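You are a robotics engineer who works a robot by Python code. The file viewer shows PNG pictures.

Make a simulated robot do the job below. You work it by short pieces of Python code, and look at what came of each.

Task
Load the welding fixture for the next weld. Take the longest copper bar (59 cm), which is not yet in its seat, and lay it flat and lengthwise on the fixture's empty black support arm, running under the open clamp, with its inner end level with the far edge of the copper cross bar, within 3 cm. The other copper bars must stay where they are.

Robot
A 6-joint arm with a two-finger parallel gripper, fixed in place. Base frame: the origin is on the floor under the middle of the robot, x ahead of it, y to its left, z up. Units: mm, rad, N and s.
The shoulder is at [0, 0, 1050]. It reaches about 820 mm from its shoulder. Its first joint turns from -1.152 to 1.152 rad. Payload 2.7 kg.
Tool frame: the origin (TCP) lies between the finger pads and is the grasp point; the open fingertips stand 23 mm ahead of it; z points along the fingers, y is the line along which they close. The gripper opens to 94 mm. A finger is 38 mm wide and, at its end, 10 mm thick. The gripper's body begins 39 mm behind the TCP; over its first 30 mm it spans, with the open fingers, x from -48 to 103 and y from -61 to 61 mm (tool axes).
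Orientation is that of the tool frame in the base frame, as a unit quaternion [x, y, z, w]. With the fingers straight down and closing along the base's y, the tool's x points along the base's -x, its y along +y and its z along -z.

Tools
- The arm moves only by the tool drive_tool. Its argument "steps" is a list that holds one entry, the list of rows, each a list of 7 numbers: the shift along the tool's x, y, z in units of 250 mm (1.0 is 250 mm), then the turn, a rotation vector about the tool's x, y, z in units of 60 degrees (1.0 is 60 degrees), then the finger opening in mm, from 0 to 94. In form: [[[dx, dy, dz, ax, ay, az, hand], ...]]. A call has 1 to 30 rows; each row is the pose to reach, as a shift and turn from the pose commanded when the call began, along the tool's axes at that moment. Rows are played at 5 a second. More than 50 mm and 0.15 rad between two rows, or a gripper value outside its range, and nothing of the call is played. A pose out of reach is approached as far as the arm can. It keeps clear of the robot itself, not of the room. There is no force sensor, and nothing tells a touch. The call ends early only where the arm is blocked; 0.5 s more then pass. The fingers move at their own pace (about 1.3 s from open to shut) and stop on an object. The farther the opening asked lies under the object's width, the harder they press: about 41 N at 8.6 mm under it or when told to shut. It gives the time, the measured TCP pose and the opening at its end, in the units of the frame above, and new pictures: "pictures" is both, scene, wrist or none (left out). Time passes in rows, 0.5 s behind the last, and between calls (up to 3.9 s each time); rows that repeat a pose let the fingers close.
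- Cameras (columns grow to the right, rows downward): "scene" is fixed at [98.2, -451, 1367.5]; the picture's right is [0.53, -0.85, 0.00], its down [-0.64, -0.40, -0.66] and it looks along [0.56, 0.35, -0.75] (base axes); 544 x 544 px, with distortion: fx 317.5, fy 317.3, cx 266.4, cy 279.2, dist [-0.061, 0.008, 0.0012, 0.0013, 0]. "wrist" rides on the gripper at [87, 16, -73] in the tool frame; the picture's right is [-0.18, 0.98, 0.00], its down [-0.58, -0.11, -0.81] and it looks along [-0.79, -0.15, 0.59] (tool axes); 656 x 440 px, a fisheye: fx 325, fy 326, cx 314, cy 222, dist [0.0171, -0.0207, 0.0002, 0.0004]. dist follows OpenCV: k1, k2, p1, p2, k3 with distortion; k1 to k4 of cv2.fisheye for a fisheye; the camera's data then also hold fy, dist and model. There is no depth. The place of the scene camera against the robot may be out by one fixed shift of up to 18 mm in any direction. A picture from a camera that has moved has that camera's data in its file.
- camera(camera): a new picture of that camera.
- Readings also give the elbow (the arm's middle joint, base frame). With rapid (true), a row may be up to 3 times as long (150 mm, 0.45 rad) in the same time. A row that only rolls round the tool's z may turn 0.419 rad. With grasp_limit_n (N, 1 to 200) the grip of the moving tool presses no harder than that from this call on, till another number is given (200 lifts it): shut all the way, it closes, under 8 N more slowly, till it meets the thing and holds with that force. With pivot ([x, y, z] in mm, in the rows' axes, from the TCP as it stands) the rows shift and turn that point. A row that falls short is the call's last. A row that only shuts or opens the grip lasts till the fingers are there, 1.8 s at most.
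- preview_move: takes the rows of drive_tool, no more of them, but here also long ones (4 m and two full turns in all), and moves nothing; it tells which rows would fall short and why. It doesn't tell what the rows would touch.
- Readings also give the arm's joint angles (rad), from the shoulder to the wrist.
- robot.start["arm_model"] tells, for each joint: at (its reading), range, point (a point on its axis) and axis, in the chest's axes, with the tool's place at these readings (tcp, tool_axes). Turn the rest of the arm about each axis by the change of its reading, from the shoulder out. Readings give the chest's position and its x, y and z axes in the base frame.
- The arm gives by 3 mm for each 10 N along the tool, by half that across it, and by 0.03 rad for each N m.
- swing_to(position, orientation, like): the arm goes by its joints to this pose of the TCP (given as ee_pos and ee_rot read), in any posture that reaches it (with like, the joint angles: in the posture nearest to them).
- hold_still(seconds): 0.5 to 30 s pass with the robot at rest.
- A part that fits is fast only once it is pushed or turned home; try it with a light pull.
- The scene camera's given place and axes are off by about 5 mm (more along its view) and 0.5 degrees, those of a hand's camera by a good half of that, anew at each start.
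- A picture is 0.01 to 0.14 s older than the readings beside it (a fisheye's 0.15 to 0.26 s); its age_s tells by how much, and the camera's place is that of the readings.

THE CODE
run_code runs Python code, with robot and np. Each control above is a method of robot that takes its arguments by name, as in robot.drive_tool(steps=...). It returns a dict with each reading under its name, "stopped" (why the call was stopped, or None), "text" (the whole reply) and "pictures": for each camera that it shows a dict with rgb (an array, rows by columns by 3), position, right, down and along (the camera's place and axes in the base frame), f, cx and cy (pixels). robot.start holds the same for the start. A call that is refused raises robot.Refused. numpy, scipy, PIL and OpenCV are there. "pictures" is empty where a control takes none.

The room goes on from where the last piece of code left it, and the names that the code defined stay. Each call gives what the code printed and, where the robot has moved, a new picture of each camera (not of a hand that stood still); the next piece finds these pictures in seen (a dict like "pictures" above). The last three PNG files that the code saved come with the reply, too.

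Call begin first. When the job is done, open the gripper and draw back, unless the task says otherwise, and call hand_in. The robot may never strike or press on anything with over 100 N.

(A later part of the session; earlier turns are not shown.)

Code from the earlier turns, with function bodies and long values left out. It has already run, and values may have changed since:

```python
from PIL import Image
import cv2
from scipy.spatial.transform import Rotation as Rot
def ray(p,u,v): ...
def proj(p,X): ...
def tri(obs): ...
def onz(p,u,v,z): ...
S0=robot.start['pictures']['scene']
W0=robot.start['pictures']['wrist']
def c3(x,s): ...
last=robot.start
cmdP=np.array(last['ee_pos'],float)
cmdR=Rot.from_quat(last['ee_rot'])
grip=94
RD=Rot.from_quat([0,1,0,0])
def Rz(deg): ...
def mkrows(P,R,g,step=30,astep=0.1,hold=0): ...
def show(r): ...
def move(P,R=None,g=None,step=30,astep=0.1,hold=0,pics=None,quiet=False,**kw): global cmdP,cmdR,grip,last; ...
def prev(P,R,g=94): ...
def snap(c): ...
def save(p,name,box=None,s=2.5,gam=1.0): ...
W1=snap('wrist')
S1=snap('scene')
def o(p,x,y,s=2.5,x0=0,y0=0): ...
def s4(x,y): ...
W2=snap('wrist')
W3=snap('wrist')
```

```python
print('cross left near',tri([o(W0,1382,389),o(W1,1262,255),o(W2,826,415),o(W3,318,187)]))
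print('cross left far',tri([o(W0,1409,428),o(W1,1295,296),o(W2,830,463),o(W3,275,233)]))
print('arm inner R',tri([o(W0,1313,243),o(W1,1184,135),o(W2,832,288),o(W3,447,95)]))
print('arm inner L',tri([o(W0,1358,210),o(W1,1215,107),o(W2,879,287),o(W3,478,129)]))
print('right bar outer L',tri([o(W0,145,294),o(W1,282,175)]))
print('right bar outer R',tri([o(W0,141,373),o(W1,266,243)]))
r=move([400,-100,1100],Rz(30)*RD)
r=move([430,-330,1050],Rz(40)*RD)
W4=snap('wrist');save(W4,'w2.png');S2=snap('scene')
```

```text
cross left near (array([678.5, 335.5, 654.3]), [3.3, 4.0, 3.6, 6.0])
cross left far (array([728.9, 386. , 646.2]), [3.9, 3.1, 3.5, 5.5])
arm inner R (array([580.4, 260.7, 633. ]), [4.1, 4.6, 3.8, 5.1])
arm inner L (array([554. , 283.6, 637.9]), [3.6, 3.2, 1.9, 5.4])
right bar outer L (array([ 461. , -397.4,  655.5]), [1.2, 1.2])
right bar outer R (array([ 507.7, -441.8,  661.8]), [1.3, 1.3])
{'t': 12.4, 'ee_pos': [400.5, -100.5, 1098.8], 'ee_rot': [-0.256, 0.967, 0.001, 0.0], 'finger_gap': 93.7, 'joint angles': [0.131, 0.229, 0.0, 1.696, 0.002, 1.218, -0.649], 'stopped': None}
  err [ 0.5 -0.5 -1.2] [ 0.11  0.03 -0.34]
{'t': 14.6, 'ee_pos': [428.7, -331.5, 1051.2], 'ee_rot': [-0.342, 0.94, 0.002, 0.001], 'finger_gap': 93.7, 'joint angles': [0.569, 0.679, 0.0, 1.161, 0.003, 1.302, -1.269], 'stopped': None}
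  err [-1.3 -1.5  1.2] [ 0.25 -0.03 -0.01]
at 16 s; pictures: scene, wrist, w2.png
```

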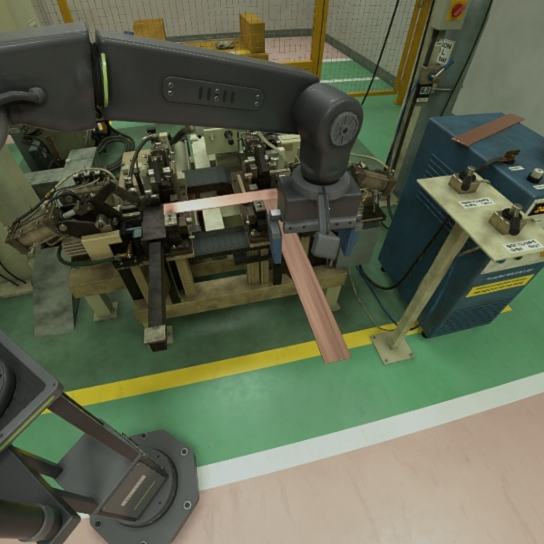

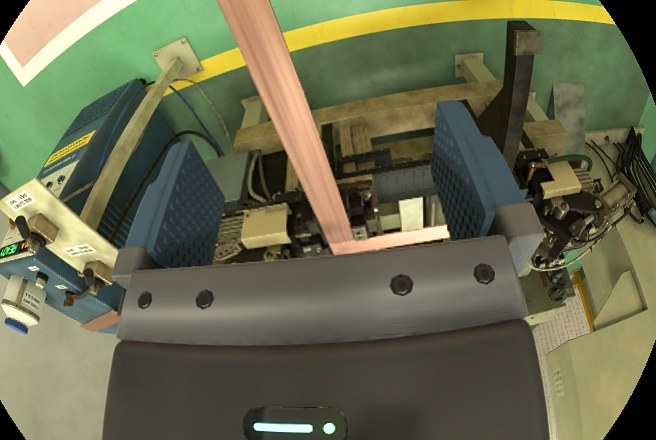

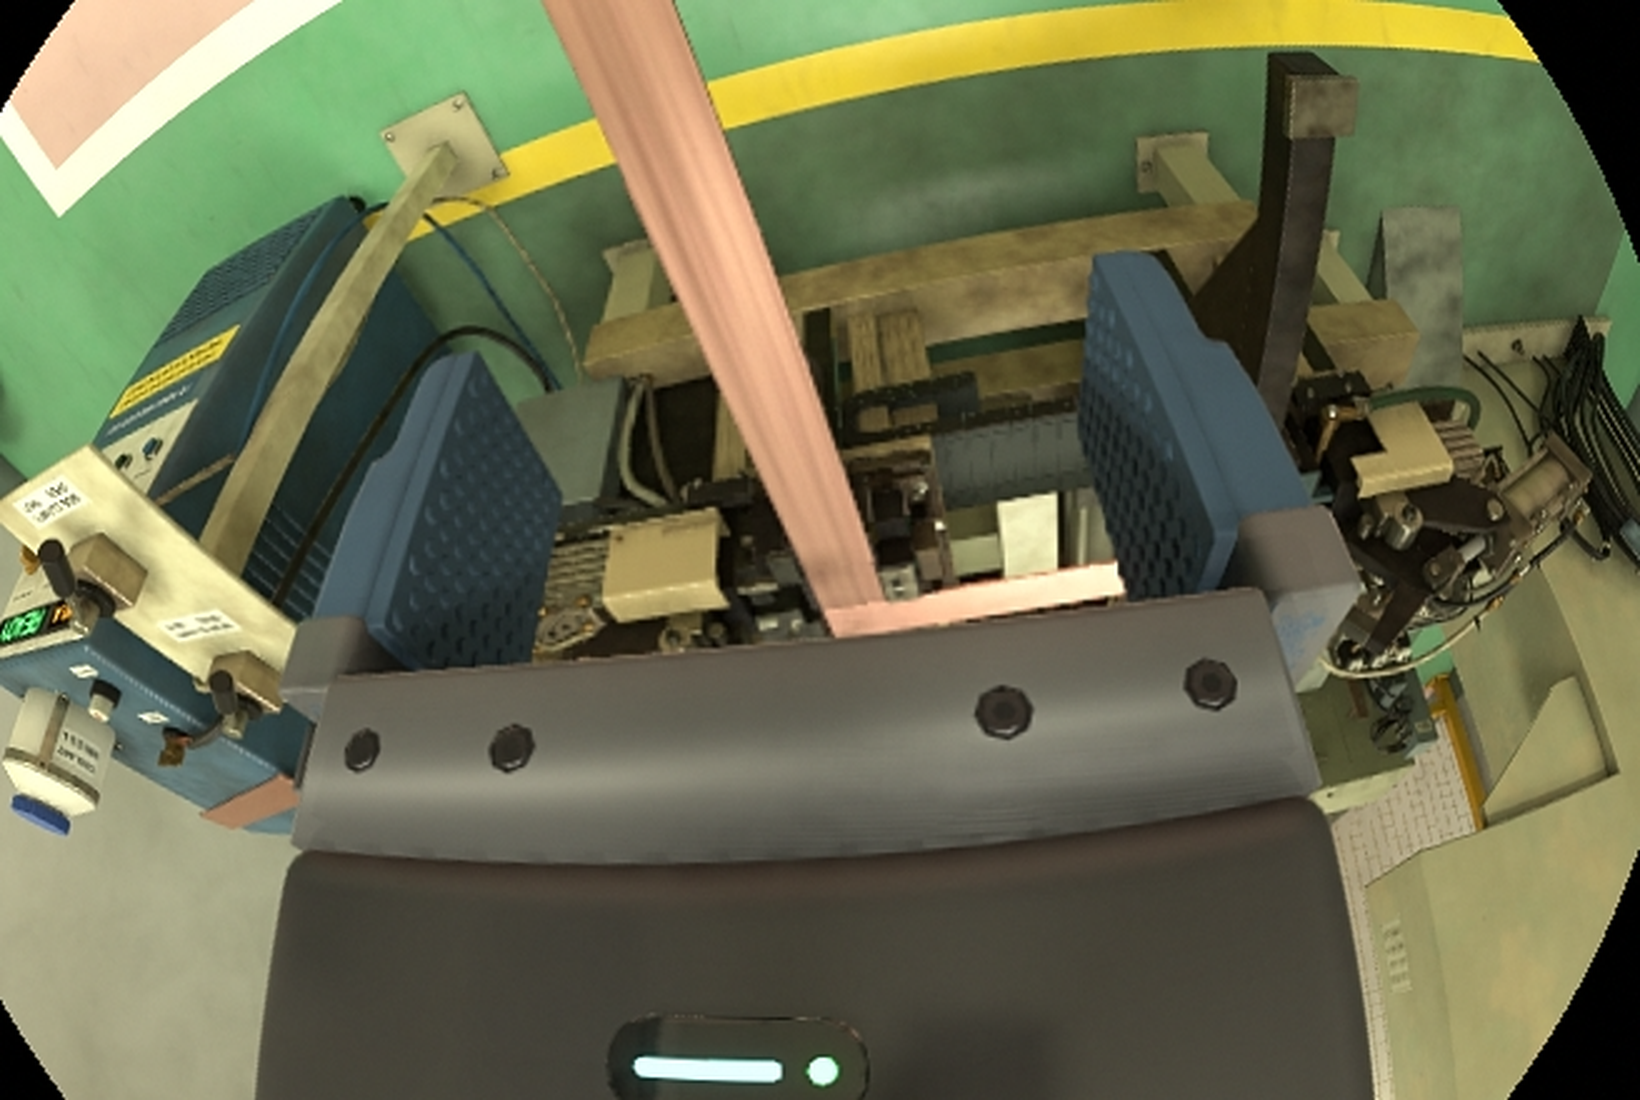

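```python
r=move([450,-300,1000],Rz(-30)*RD)
W5=snap('wrist');save(W5,'w1.png')
r=move([540,-130,850],Rz(-35)*RD)
W6=snap('wrist');save(W6,'w2.png')
```

```text
{'t': 18.6, 'ee_pos': [450.6, -300.9, 999.6], 'ee_rot': [0.261, 0.965, -0.002, 0.0], 'finger_gap': 93.7, 'joint angles': [0.499, 0.724, 0.0, 1.248, -0.003, 1.169, 0.031], 'stopped': None}
  err [ 0.6 -0.9 -0.4] [-0.22  0.06 -0.27]
{'t': 21.4, 'ee_pos': [540.6, -133.0, 849.3], 'ee_rot': [0.301, 0.953, -0.002, -0.001], 'finger_gap': 93.7, 'joint angles': [0.152, 1.004, 0.0, 1.237, -0.003, 0.901, 0.463], 'stopped': None}
  err [ 0.6 -3.  -0.7] [-0.18  0.18 -0.06]
at 22 s; pictures: scene, wrist, w1.png, w2.png
```

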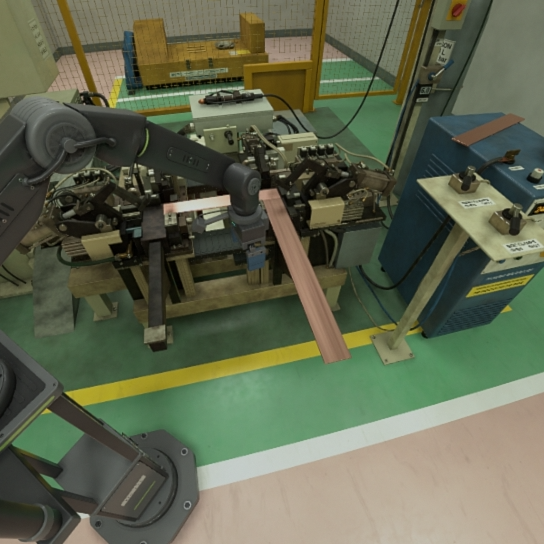

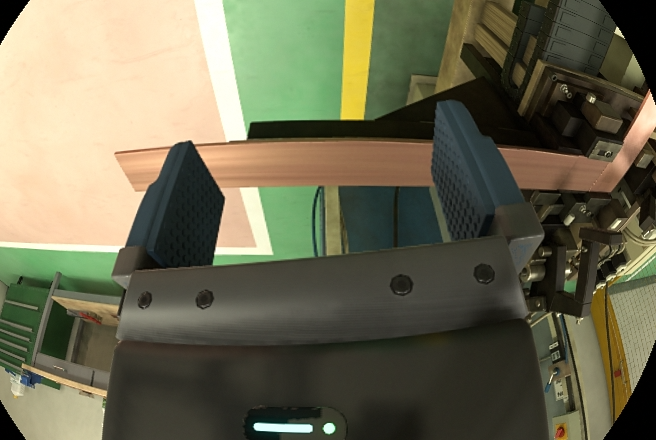

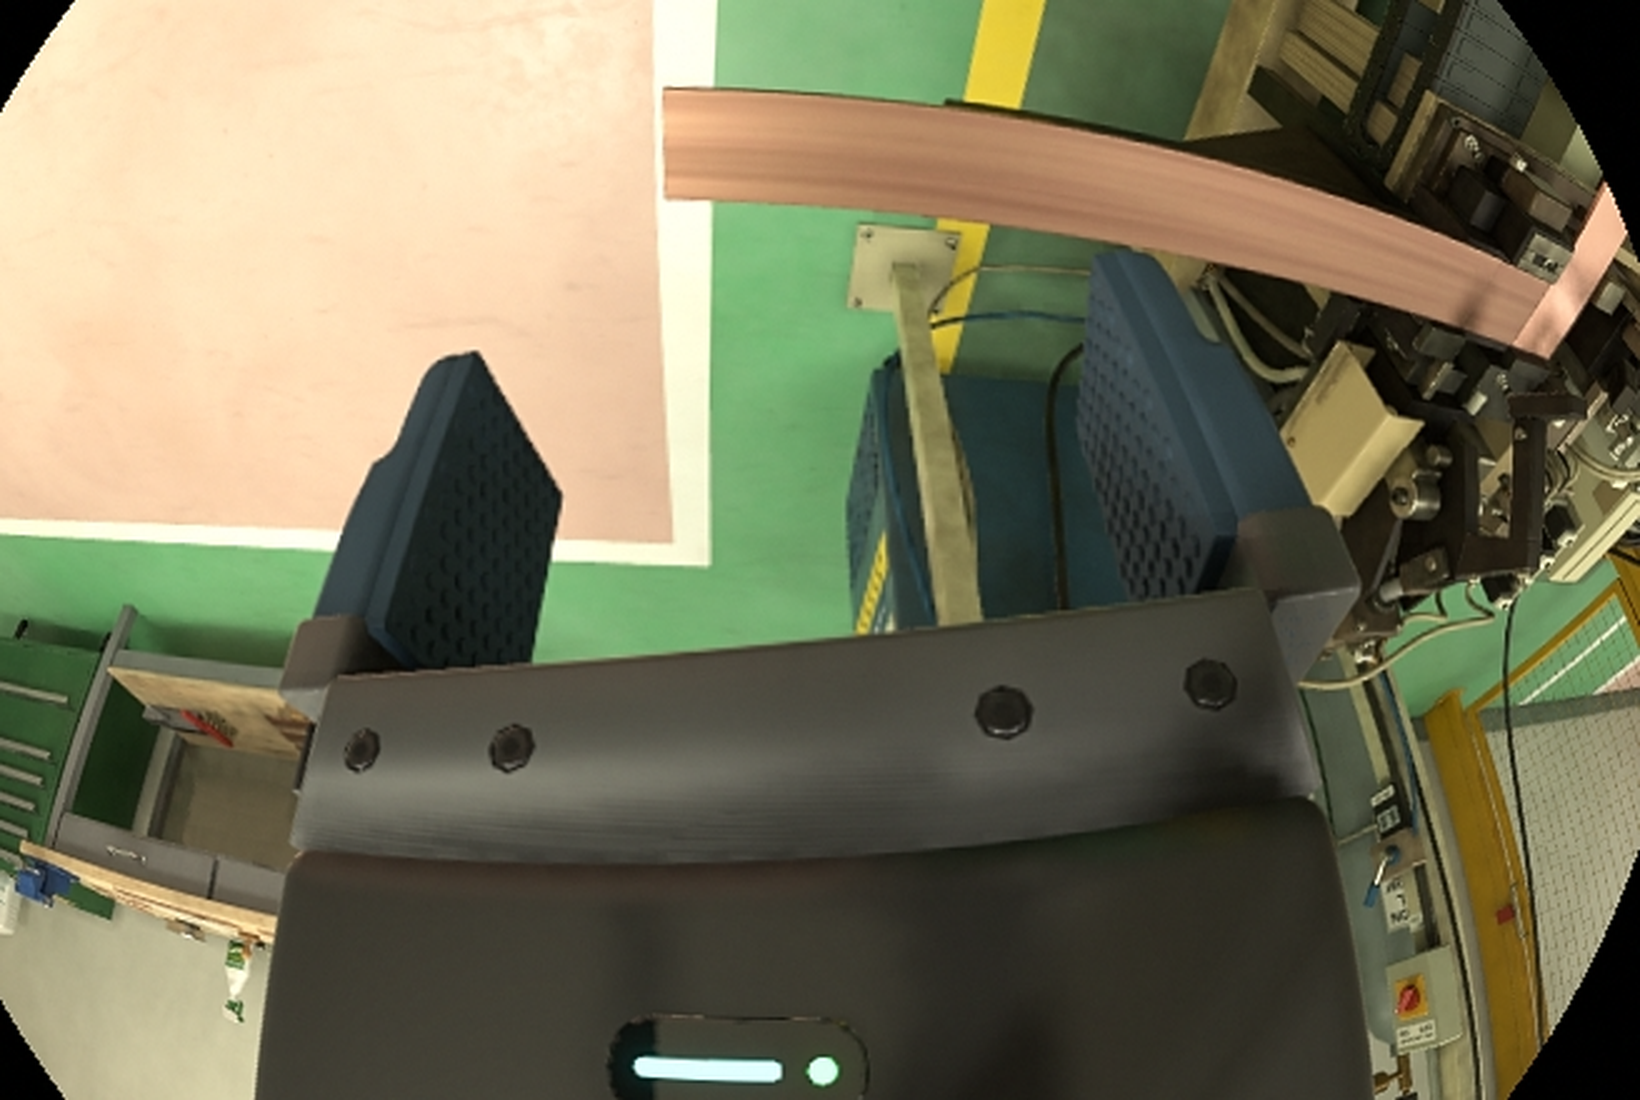

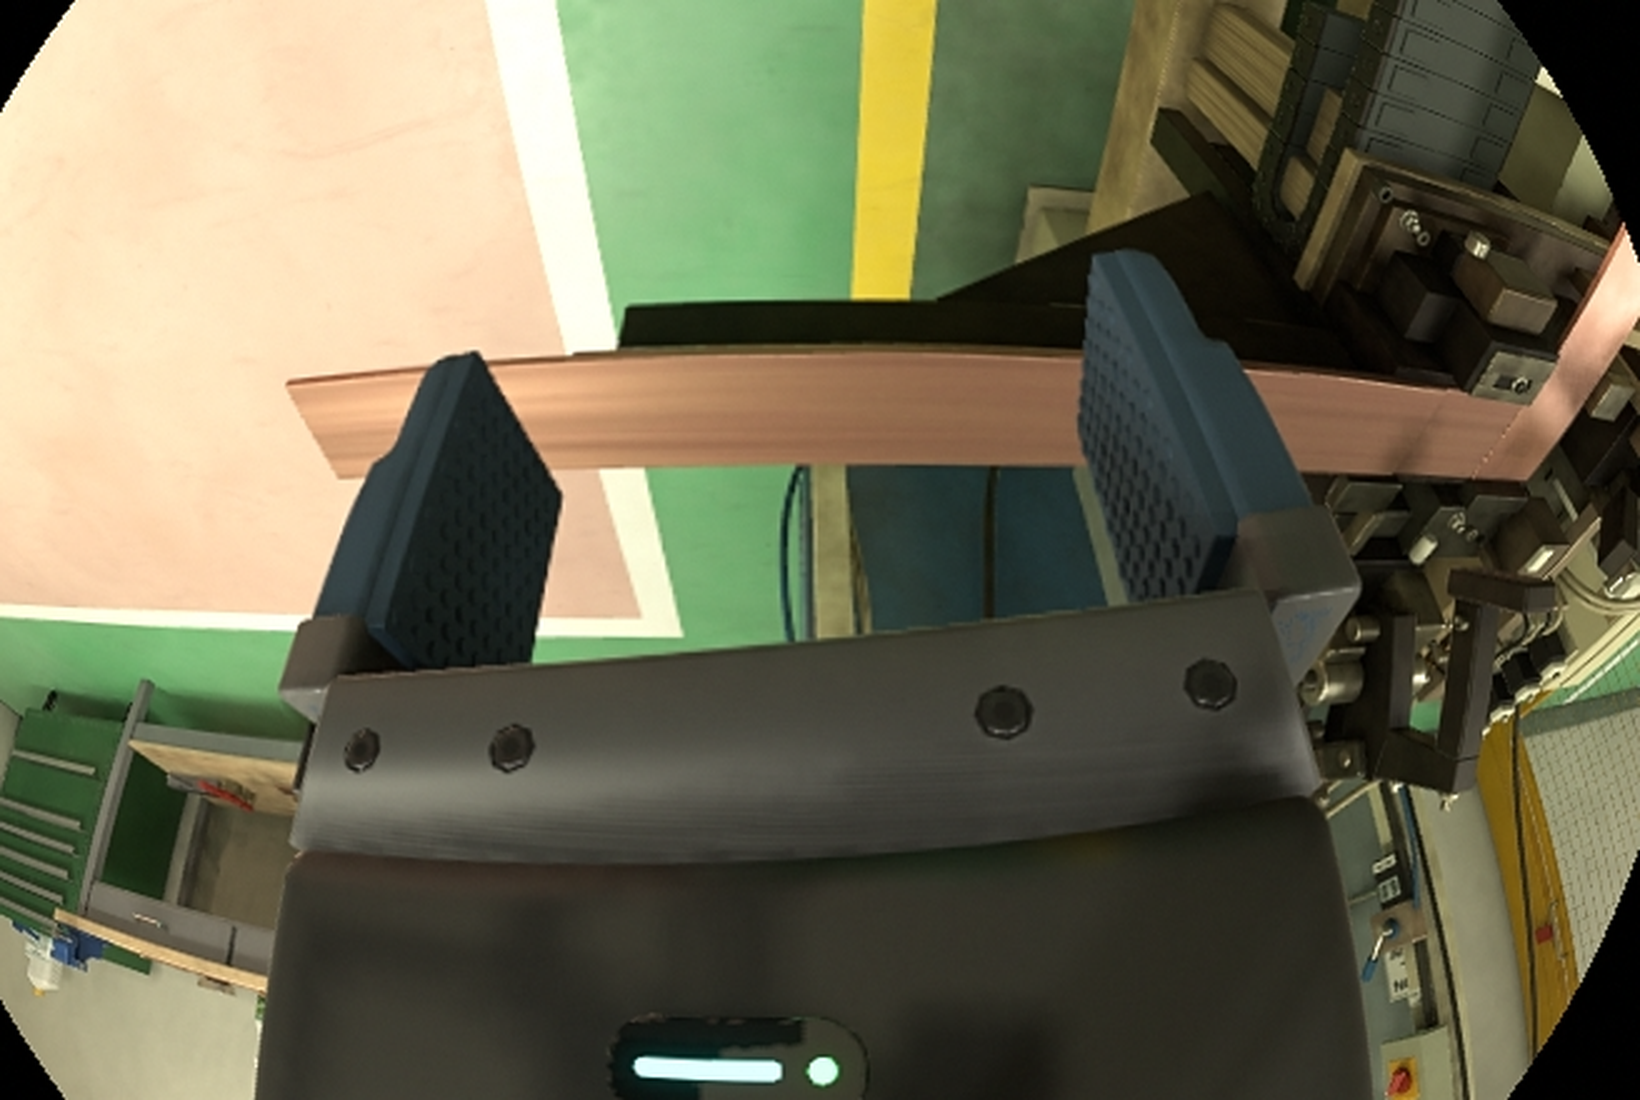

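```python
save(W6,'a.png',(100,110,330,210),7,0.8)
save(W6,'b.png',(480,110,656,230),9,0.8)
save(W5,'c.png',(520,50,656,160),10,0.8)
```

```text
at 22 s; pictures: a.png, b.png, c.png
```

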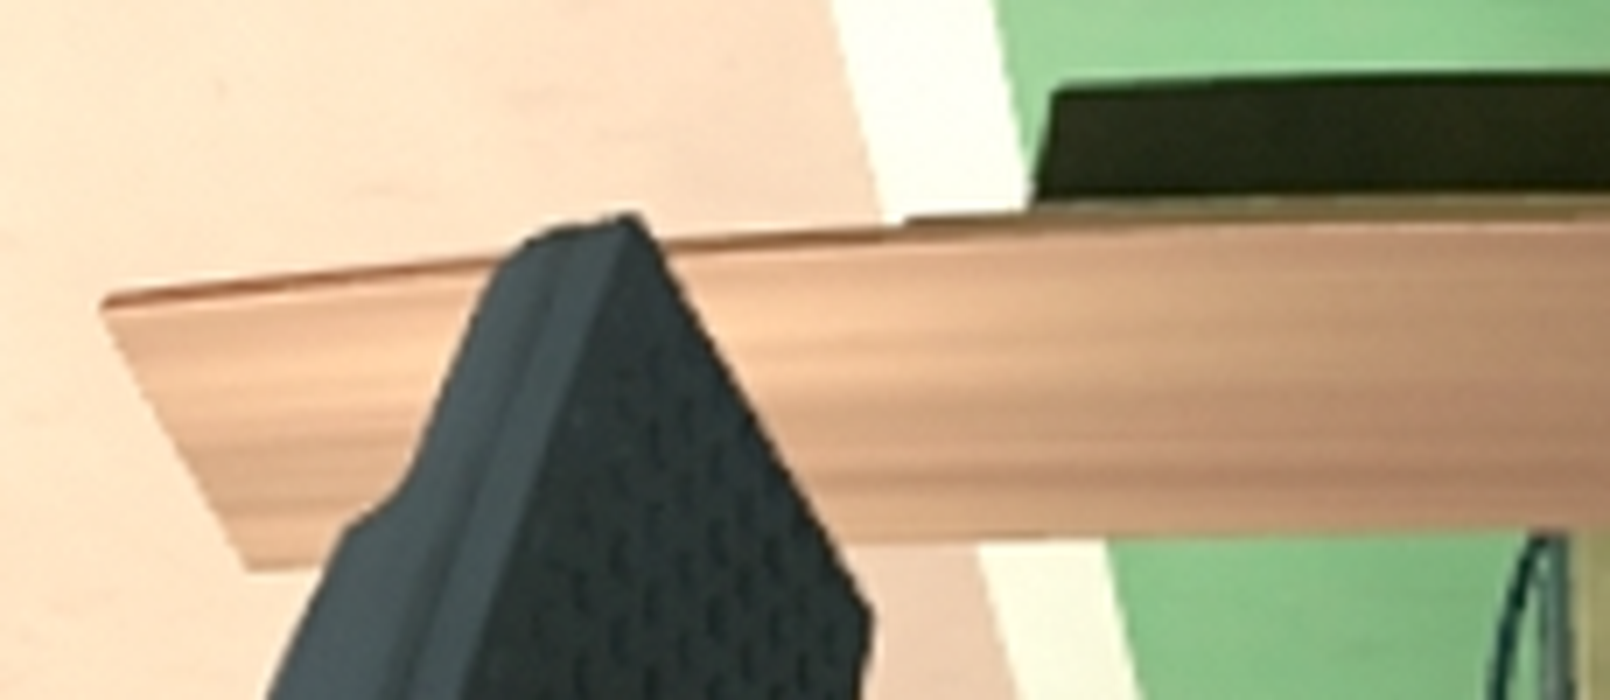

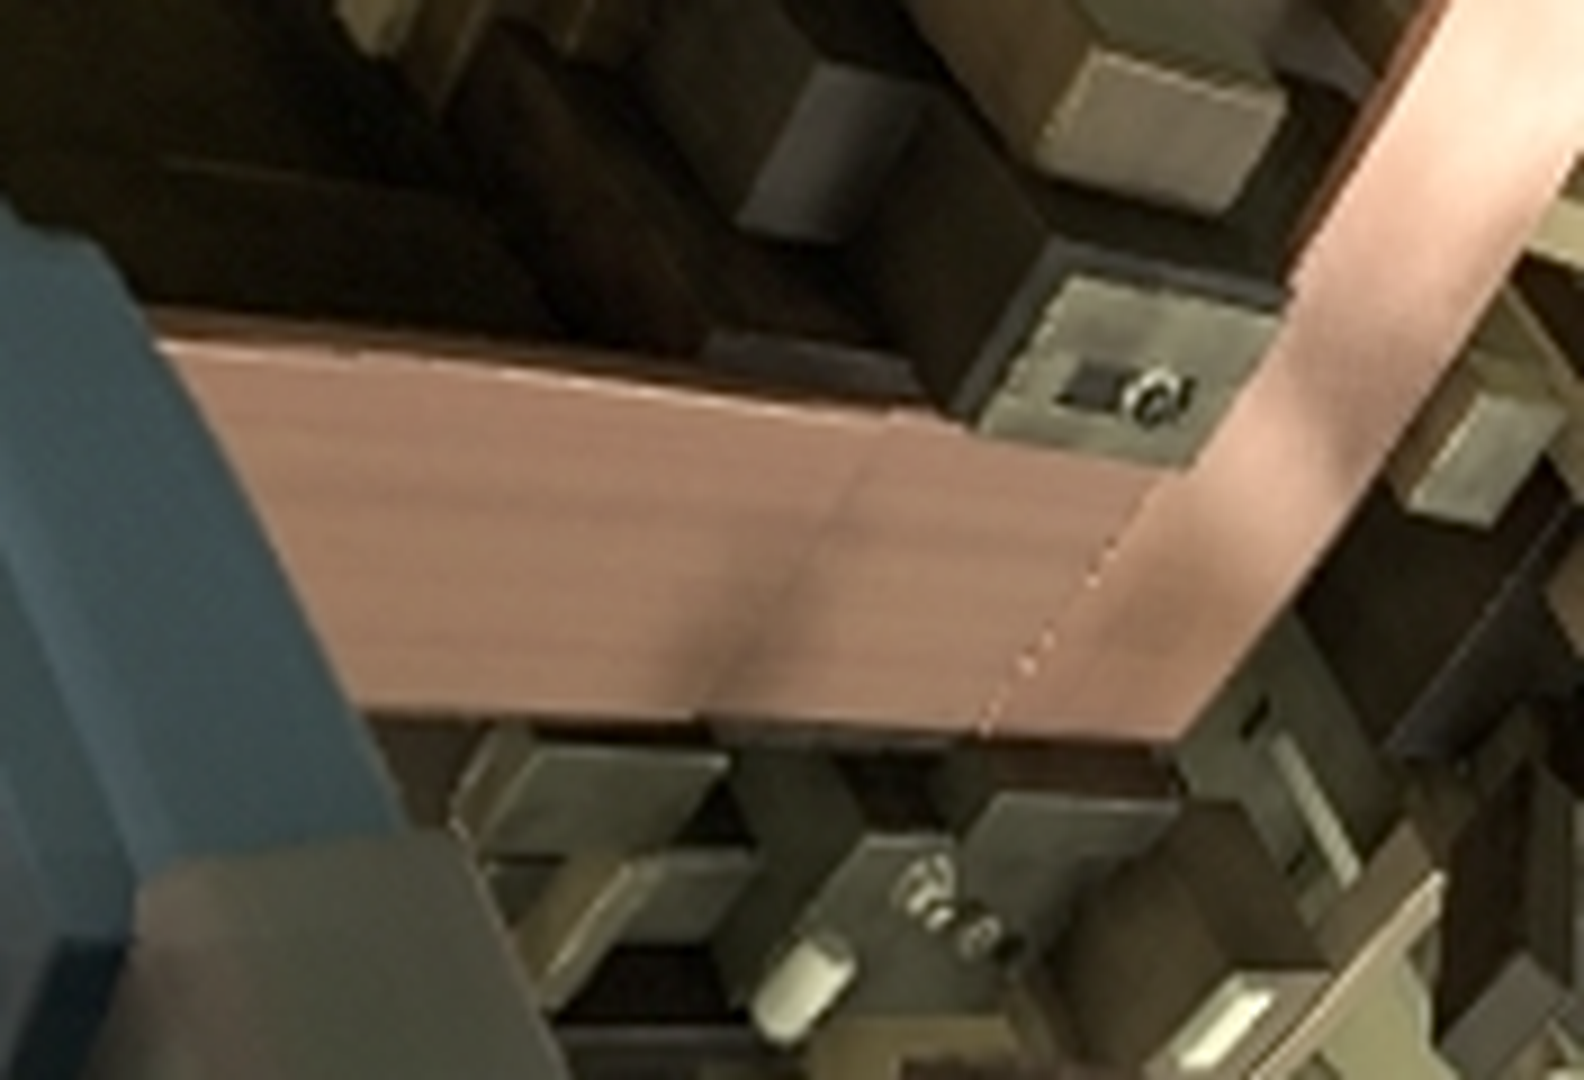

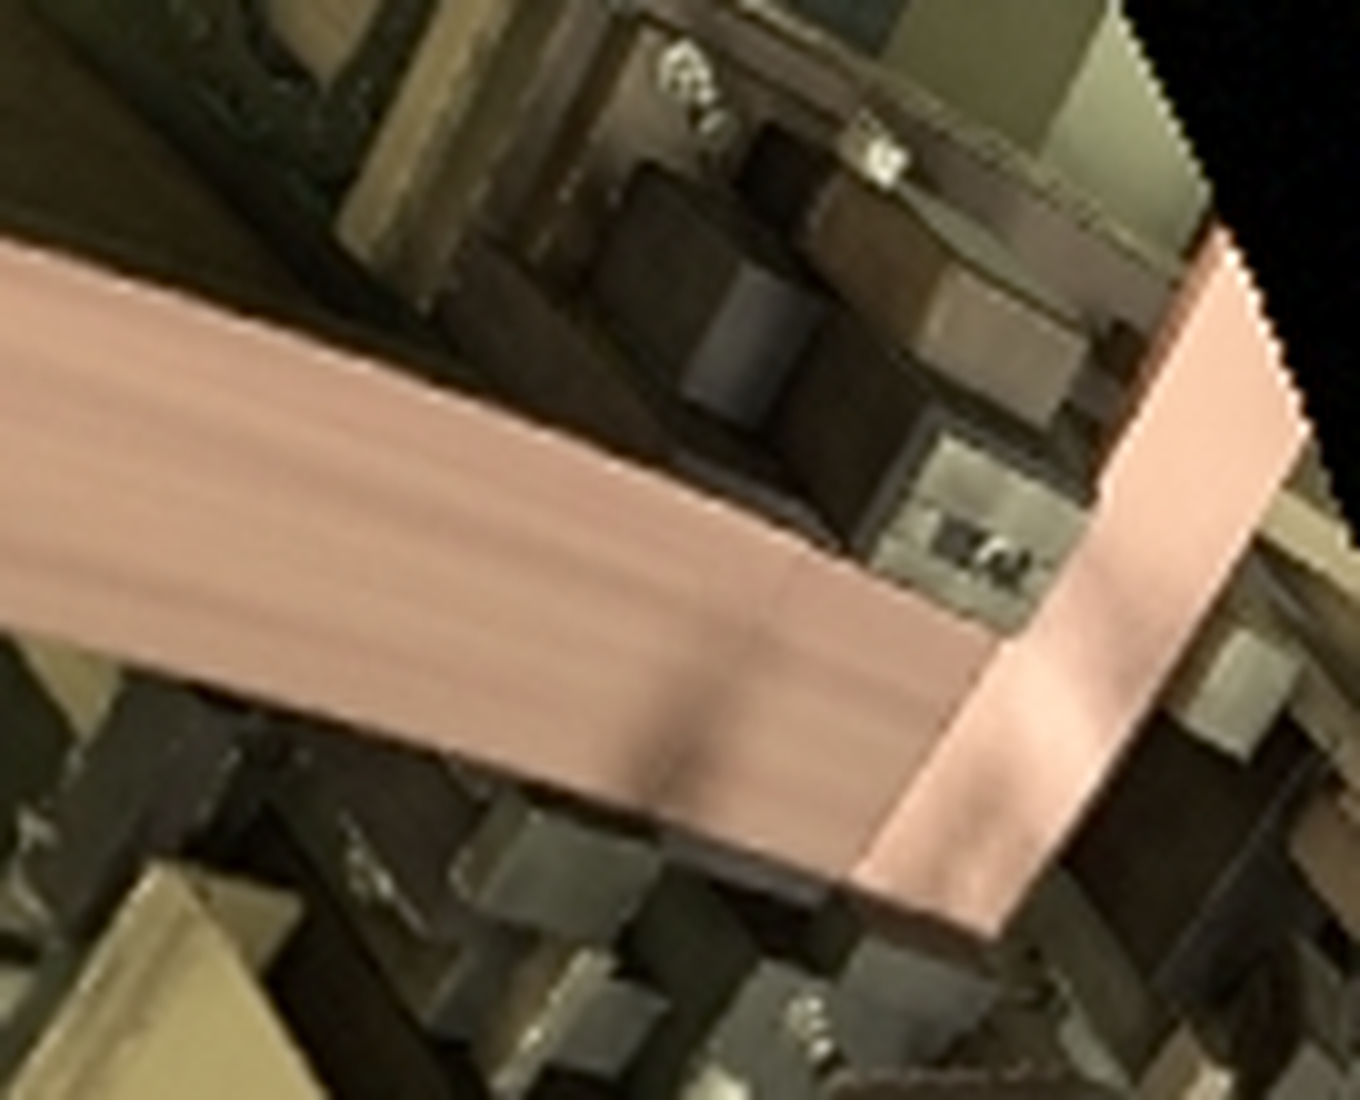

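```python
views=[W0,W1,W2,W3,W4,W5,W6]
r=move([480,-20,900],Rz(-35)*RD)
r=move([380,170,900],Rz(-35)*RD)
W7=snap('wrist');save(W7,'w1.png')
r=move([330,120,850],Rz(-35)*RD)
W8=snap('wrist');save(W8,'w2.png')
r=move([420,130,880],Rz(55)*RD)
W9=snap('wrist');save(W9,'w3.png')
views+=[W7,W8,W9]
```

```text
{'t': 23.3, 'ee_pos': [478.9, -20.8, 900.5], 'ee_rot': [0.301, 0.953, -0.002, 0.0], 'finger_gap': 93.7, 'joint angles': [-0.059, 0.702, 0.0, 1.644, -0.005, 0.794, 0.675], 'stopped': None}
  err [-1.1 -0.8  0.5] [-0.22  0.07 -0.06]
{'t': 25.4, 'ee_pos': [379.1, 170.1, 900.6], 'ee_rot': [0.301, 0.953, -0.002, 0.0], 'finger_gap': 93.7, 'joint angles': [-0.538, 0.557, 0.0, 1.92, -0.007, 0.667, 1.155], 'stopped': None}
  err [-0.9  0.1  0.6] [-0.22  0.07 -0.06]
{'t': 27.0, 'ee_pos': [327.4, 119.3, 848.0], 'ee_rot': [0.302, 0.953, 0.0, 0.0], 'finger_gap': 93.7, 'joint angles': [-0.489, 0.567, 0.0, 2.175, -0.003, 0.4, 1.105], 'stopped': None}
  err [-2.6 -0.7 -2. ] [ 0.    0.   -0.17]
{'t': 31.2, 'ee_pos': [418.7, 127.5, 881.9], 'ee_rot': [-0.462, 0.887, 0.0, -0.001], 'finger_gap': 93.7, 'joint angles': [-0.408, 0.651, 0.0, 1.827, 0.0, 0.667, -0.552], 'stopped': None}
  err [-1.3 -2.5  1.9] [-0.05  0.1   0.03]
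at 32 s; pictures: scene, wrist, w1.png, w2.png, w3.png
```

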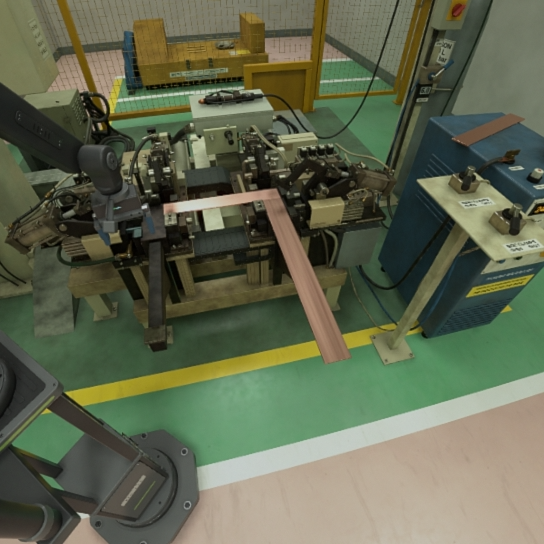

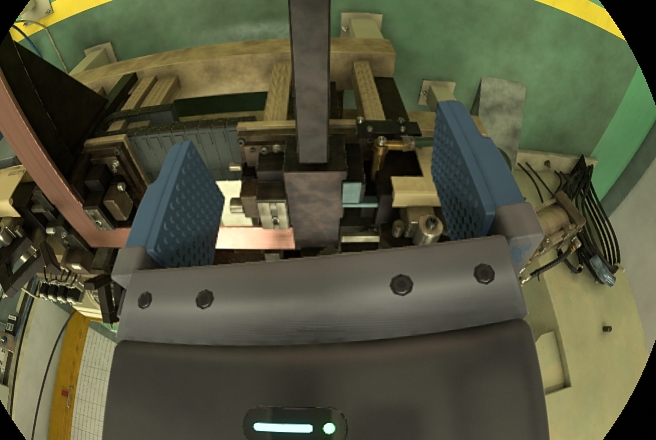

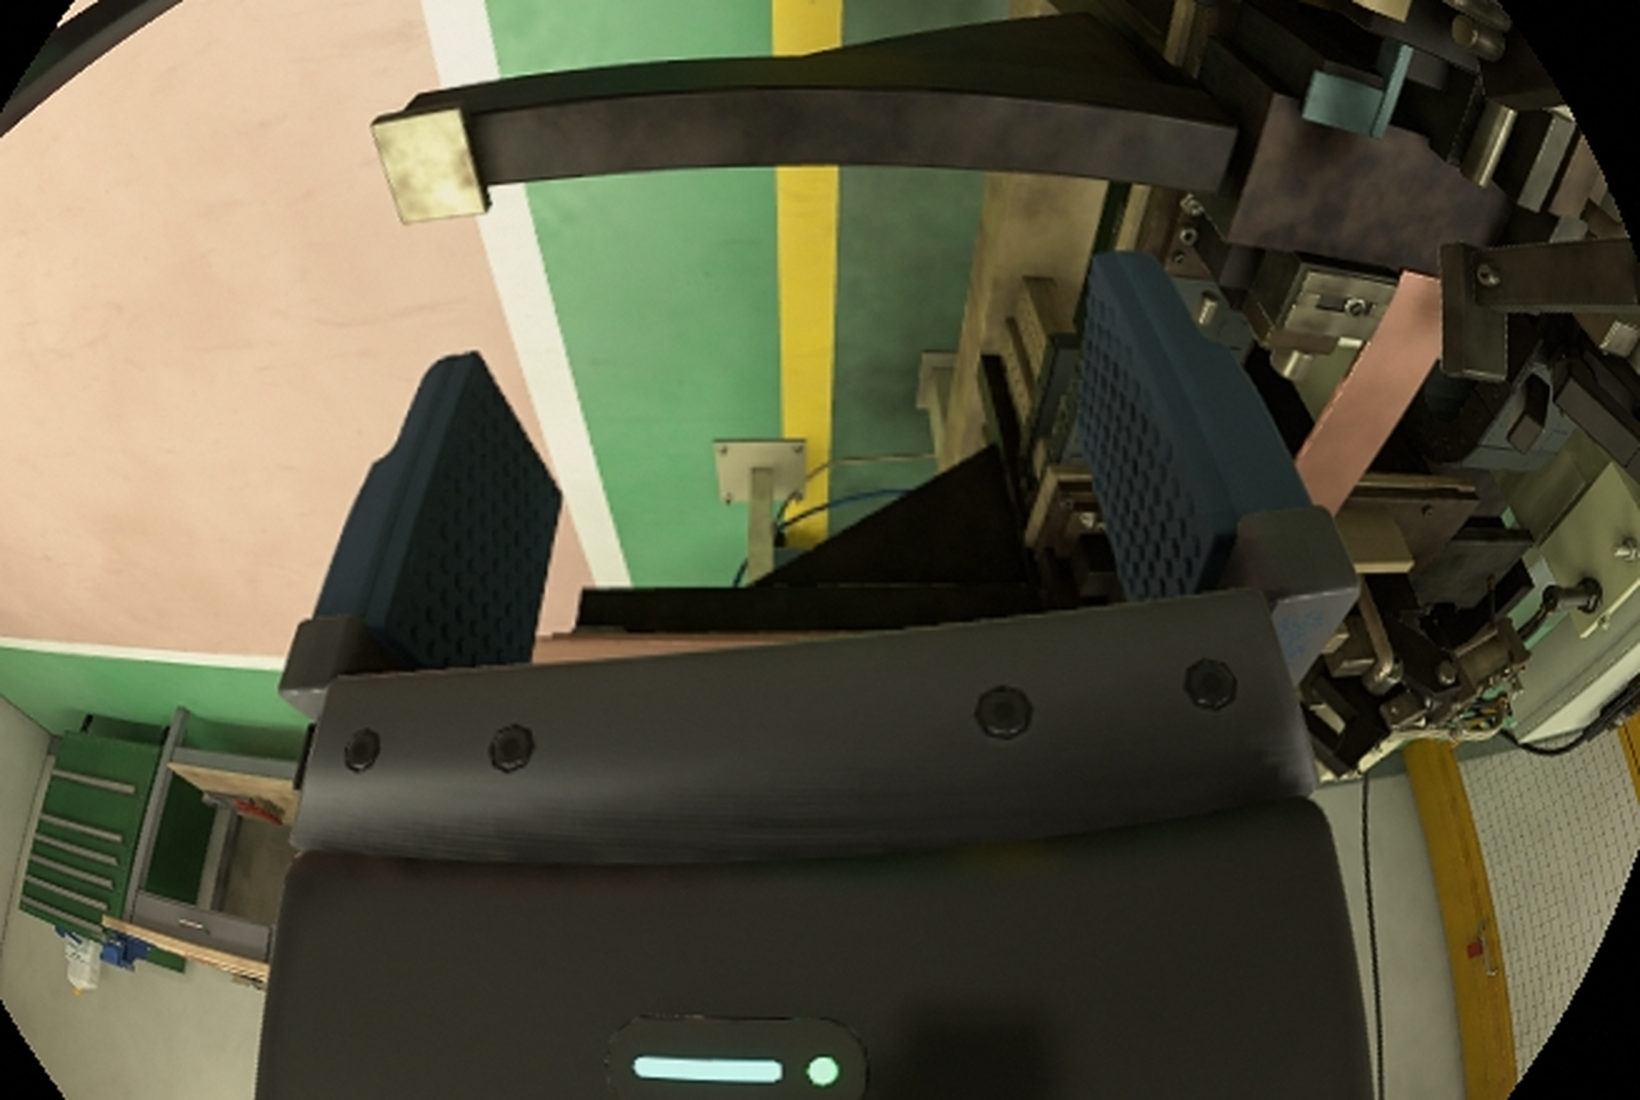

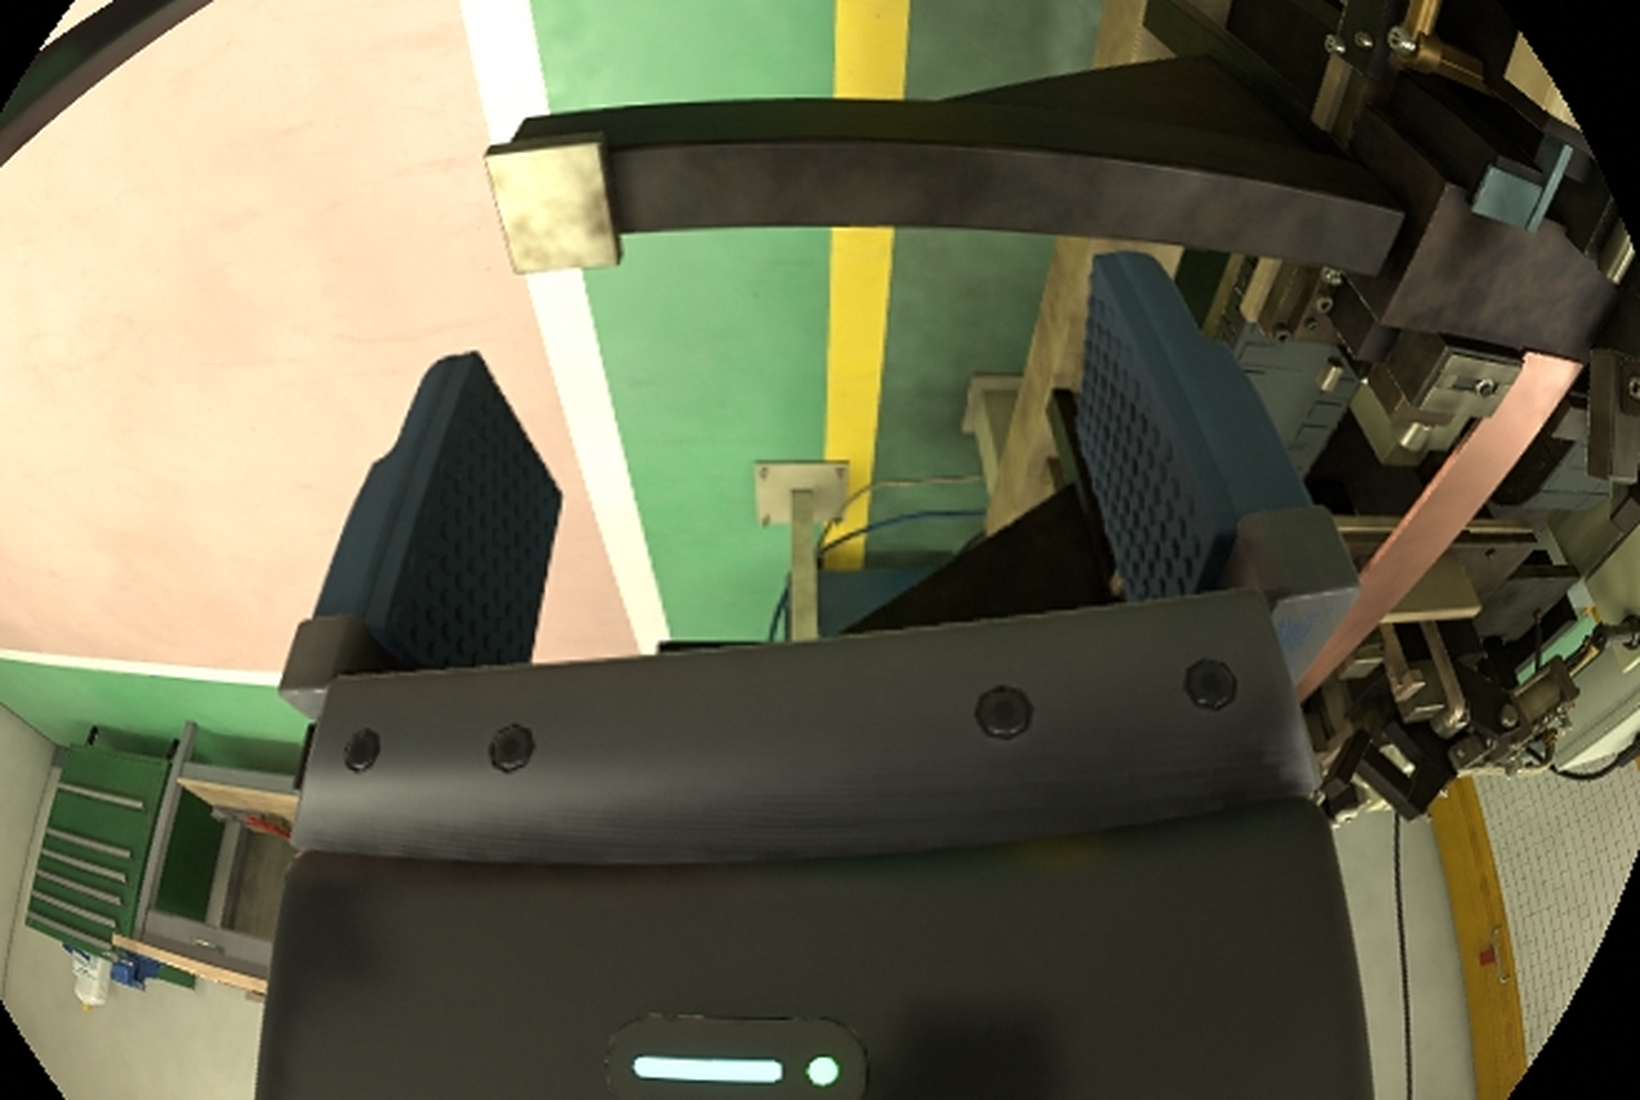

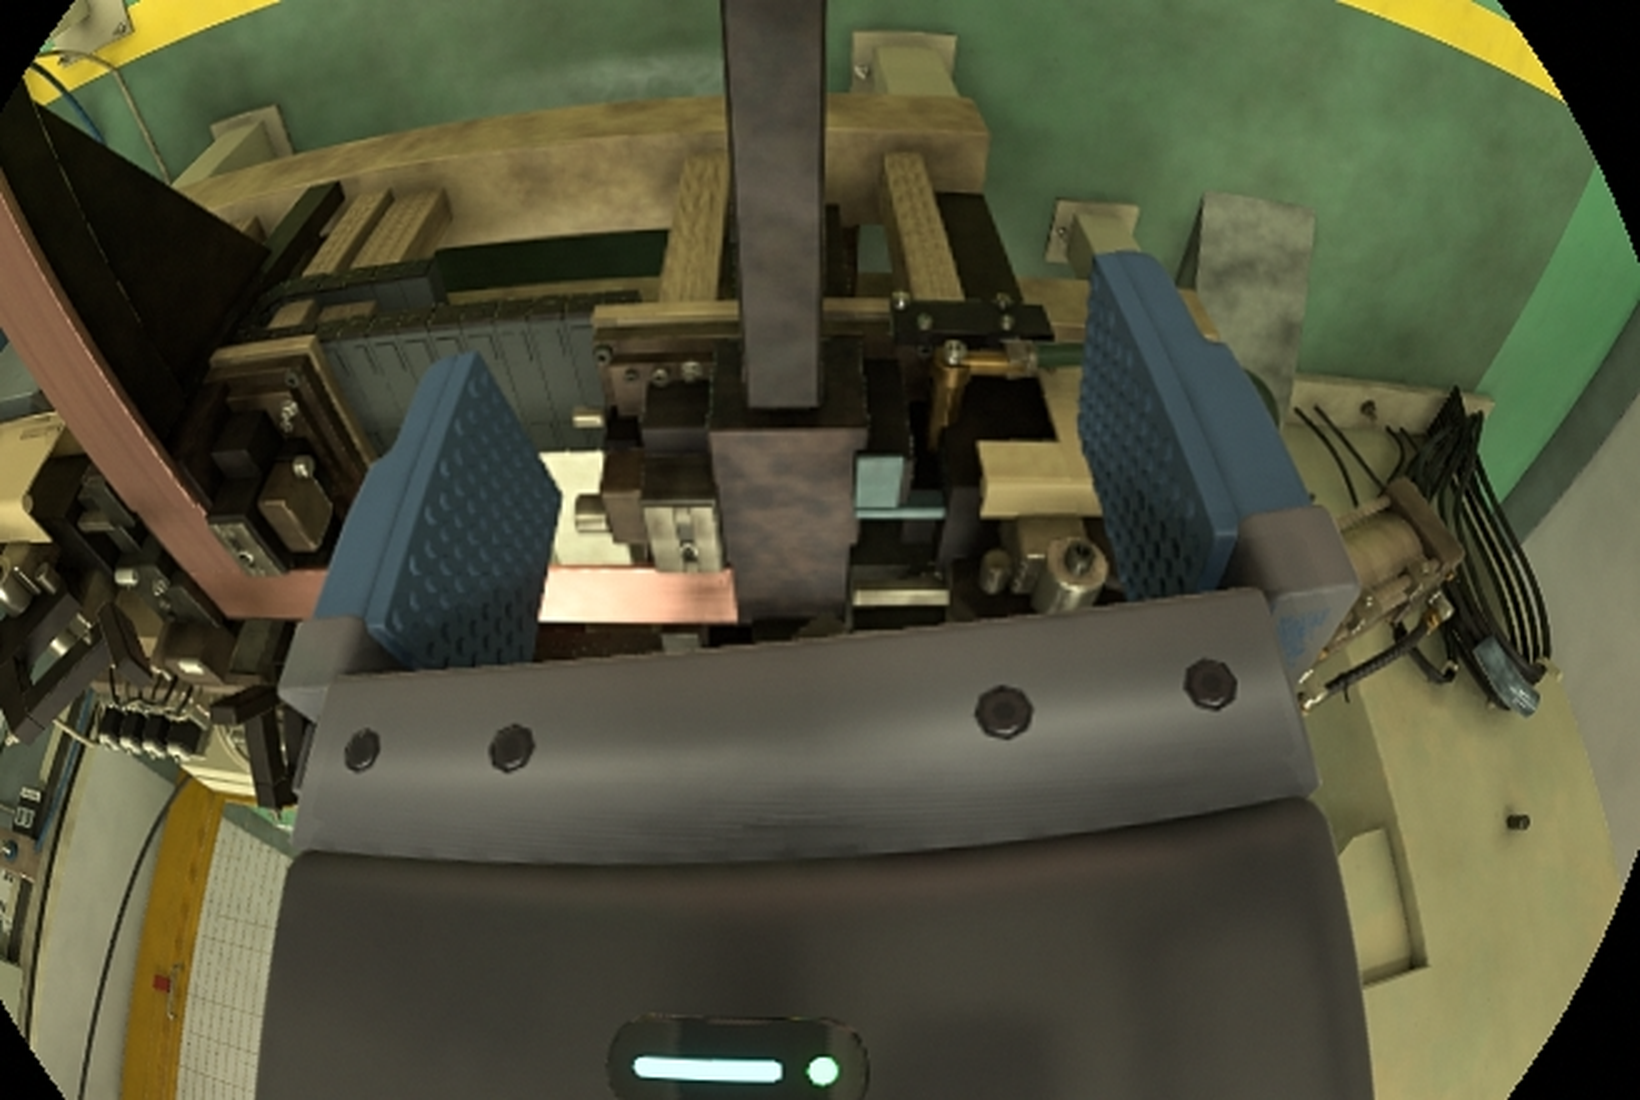

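```python
from scipy.optimize import least_squares
V={f'W{i}':v for i,v in enumerate(views)}; V['S']=S1
# manual points (2.5x pixel coords; scene 4x crop)
M={
'barOL':{'W0':(145,296),'W1':(282,177),'W5':(664,90),'W6':(287,384),'S':(1299,1053)},
'barOR':{'W0':(141,373),'W1':(266,243),'W5':(665,198),'W6':(339,479),'S':(1404,1029)},
'crLN':{'W0':(1382,389),'W1':(1262,255),'W2':(826,415),'W3':(318,187),'W7':(1402,271),'W8':(1526,353),'W9':(733,571),'S':(656,455)},
'crLF':{'W0':(1409,428),'W1':(1295,296),'W2':(830,463),'W3':(275,233),'W8':(1582,365),'W9':(738,623),'S':(653,414)},
'armIR':{'W0':(1313,243),'W1':(1184,135),'W2':(832,288),'W3':(447,95),'W7':(1217,192),'W8':(1379,275),'W9':(749,406),'S':(642,567)},
'armIL':{'W0':(1358,210),'W1':(1215,107),'W2':(879,287),'W3':(478,129),'W7':(1237,127),'W8':(1404,213),'W9':(818,407),'S':(596,572)},
'farR':{'W1':(963,547),'W5':(1549,359),'W6':(1527,480),'W9':(226,618),'S':(1105,354)},
'padOL':{'W7':(372,125),'W8':(485,156),'W4':(1358,77),'S':(576,972)},
'padOR':{'W7':(404,223),'W8':(516,273),'W4':(1295,76),'S':(661,962)},
'padIL':{'W7':(460,110),'W8':(598,141),'W4':(1355,133),'S':(579,913)},
'padIR':{'W7':(485,212),'W8':(616,265),'W4':(1293,137),'S':(660,902)},
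'seatNL':{'W0':(1404,199),'W2':(912,298),'W7':(1274,94),'W8':(1451,184),'W9':(866,429),'W1':(1254,99)},
'seatNR':{'W0':(1301,284),'W2':(809,304),'W3':(414,88),'W7':(1228,239),'W8':(1381,323),'W9':(710,431),'W1':(1175,167)},
'pedA':{'W4':(465,91),'W5':(960,228),'W7':(805,439),'W8':(849,460)},
'pedB':{'W4':(380,132),'W5':(859,224),'W7':(713,439),'W8':(754,460),'W0':(481,300)},
'legA':{'W2':(967,31),'W4':(1207,131),'W9':(956,35)},
'legB':{'W2':(884,33),'W4':(1137,138),'W9':(853,32)},
'white':{'W0':(288,544),'W1':(315,491),'W4':(59,217),'W5':(710,566),'W6':(682,637)},
}
tracks=[]
for n,d in M.items():
    t=[]
    for k,(x,y) in d.items():
        t.append((k,c3(x,4),c3(y,4)+100) if k=='S' else (k,c3(x,2.5),c3(y,2.5)))
    tracks.append(t)
names=list(M)
# auto features
mask=np.full((440,656),255,np.uint8)
poly=np.array([(470,340),(420,365),(365,460),(310,610),(275,690),(285,860),(245,1100),(1385,1100),(1335,800),(1370,580),(1330,490),(1240,335),(1150,240),(1085,245),(1068,420),(1115,595),(545,650),(572,495)])/2.5
cv2.fillPoly(mask,[poly.astype(np.int32)],0)
yy,xx=np.mgrid[:440,:656]; mask[np.hypot(xx-314,yy-222)>345]=0
sift=cv2.SIFT_create(contrastThreshold=0.02)
def feats(k):
    p=V[k];g=cv2.cvtColor(p['rgb'],cv2.COLOR_RGB2GRAY);g=(255*(g/255.)**0.7).astype(np.uint8)
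    g=cv2.resize(g,None,fx=2,fy=2,interpolation=cv2.INTER_CUBIC)
    m=None if k=='S' else cv2.resize(mask,None,fx=2,fy=2,interpolation=cv2.INTER_NEAREST)
    kp,de=sift.detectAndCompute(g,m)
    return np.array([[c3(q.pt[0],2),c3(q.pt[1],2)] for q in kp]),de
F={k:feats(k) for k in V if k!='S'}
import itertools
auto=[]
bf=cv2.BFMatcher()
for a,b in itertools.combinations(F,2):
    n=0
    for m1,m2 in bf.knnMatch(F[a][1],F[b][1],k=2):
        if m1.distance<0.7*m2.distance:
            pa=F[a][0][m1.queryIdx];pb=F[b][0][m1.trainIdx]
            X,e=tri([(V[a],*pa),(V[b],*pb)])
            ea=np.linalg.norm(proj(V[a],X)[0]-pa);eb=np.linalg.norm(proj(V[b],X)[0]-pb)
            da=X-V[a]['position'];db=X-V[b]['position']
            ang=np.degrees(np.arccos(da@db/np.linalg.norm(da)/np.linalg.norm(db)))
            if max(ea,eb)<5 and -100<X[2]<1500 and ang>2 and np.linalg.norm(da)>120: auto.append([(a,*pa),(b,*pb)]);n+=1
    if n:print(a,b,n,end='; ')
print(len(auto))
```

```text
W0 W1 164; W0 W2 53; W0 W3 20; W0 W4 10; W0 W5 3; W0 W6 25; W0 W7 14; W0 W8 12; W0 W9 102; W1 W2 2; W1 W3 124; W1 W4 8; W1 W5 4; W1 W6 17; W1 W7 9; W1 W8 7; W1 W9 73; W2 W3 80; W2 W4 26; W2 W5 25; W2 W6 27; W2 W7 3; W2 W8 7; W2 W9 149; W3 W4 11; W3 W7 5; W3 W8 2; W3 W9 26; W4 W5 32; W4 W6 4; W4 W7 7; W4 W9 31; W5 W6 115; W5 W7 34; W5 W8 34; W5 W9 9; W6 W7 57; W6 W8 48; W6 W9 31; W7 W8 116; W7 W9 7; W8 W9 11; 1544
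at 32 s; pictures: none, as the robot has not moved
```

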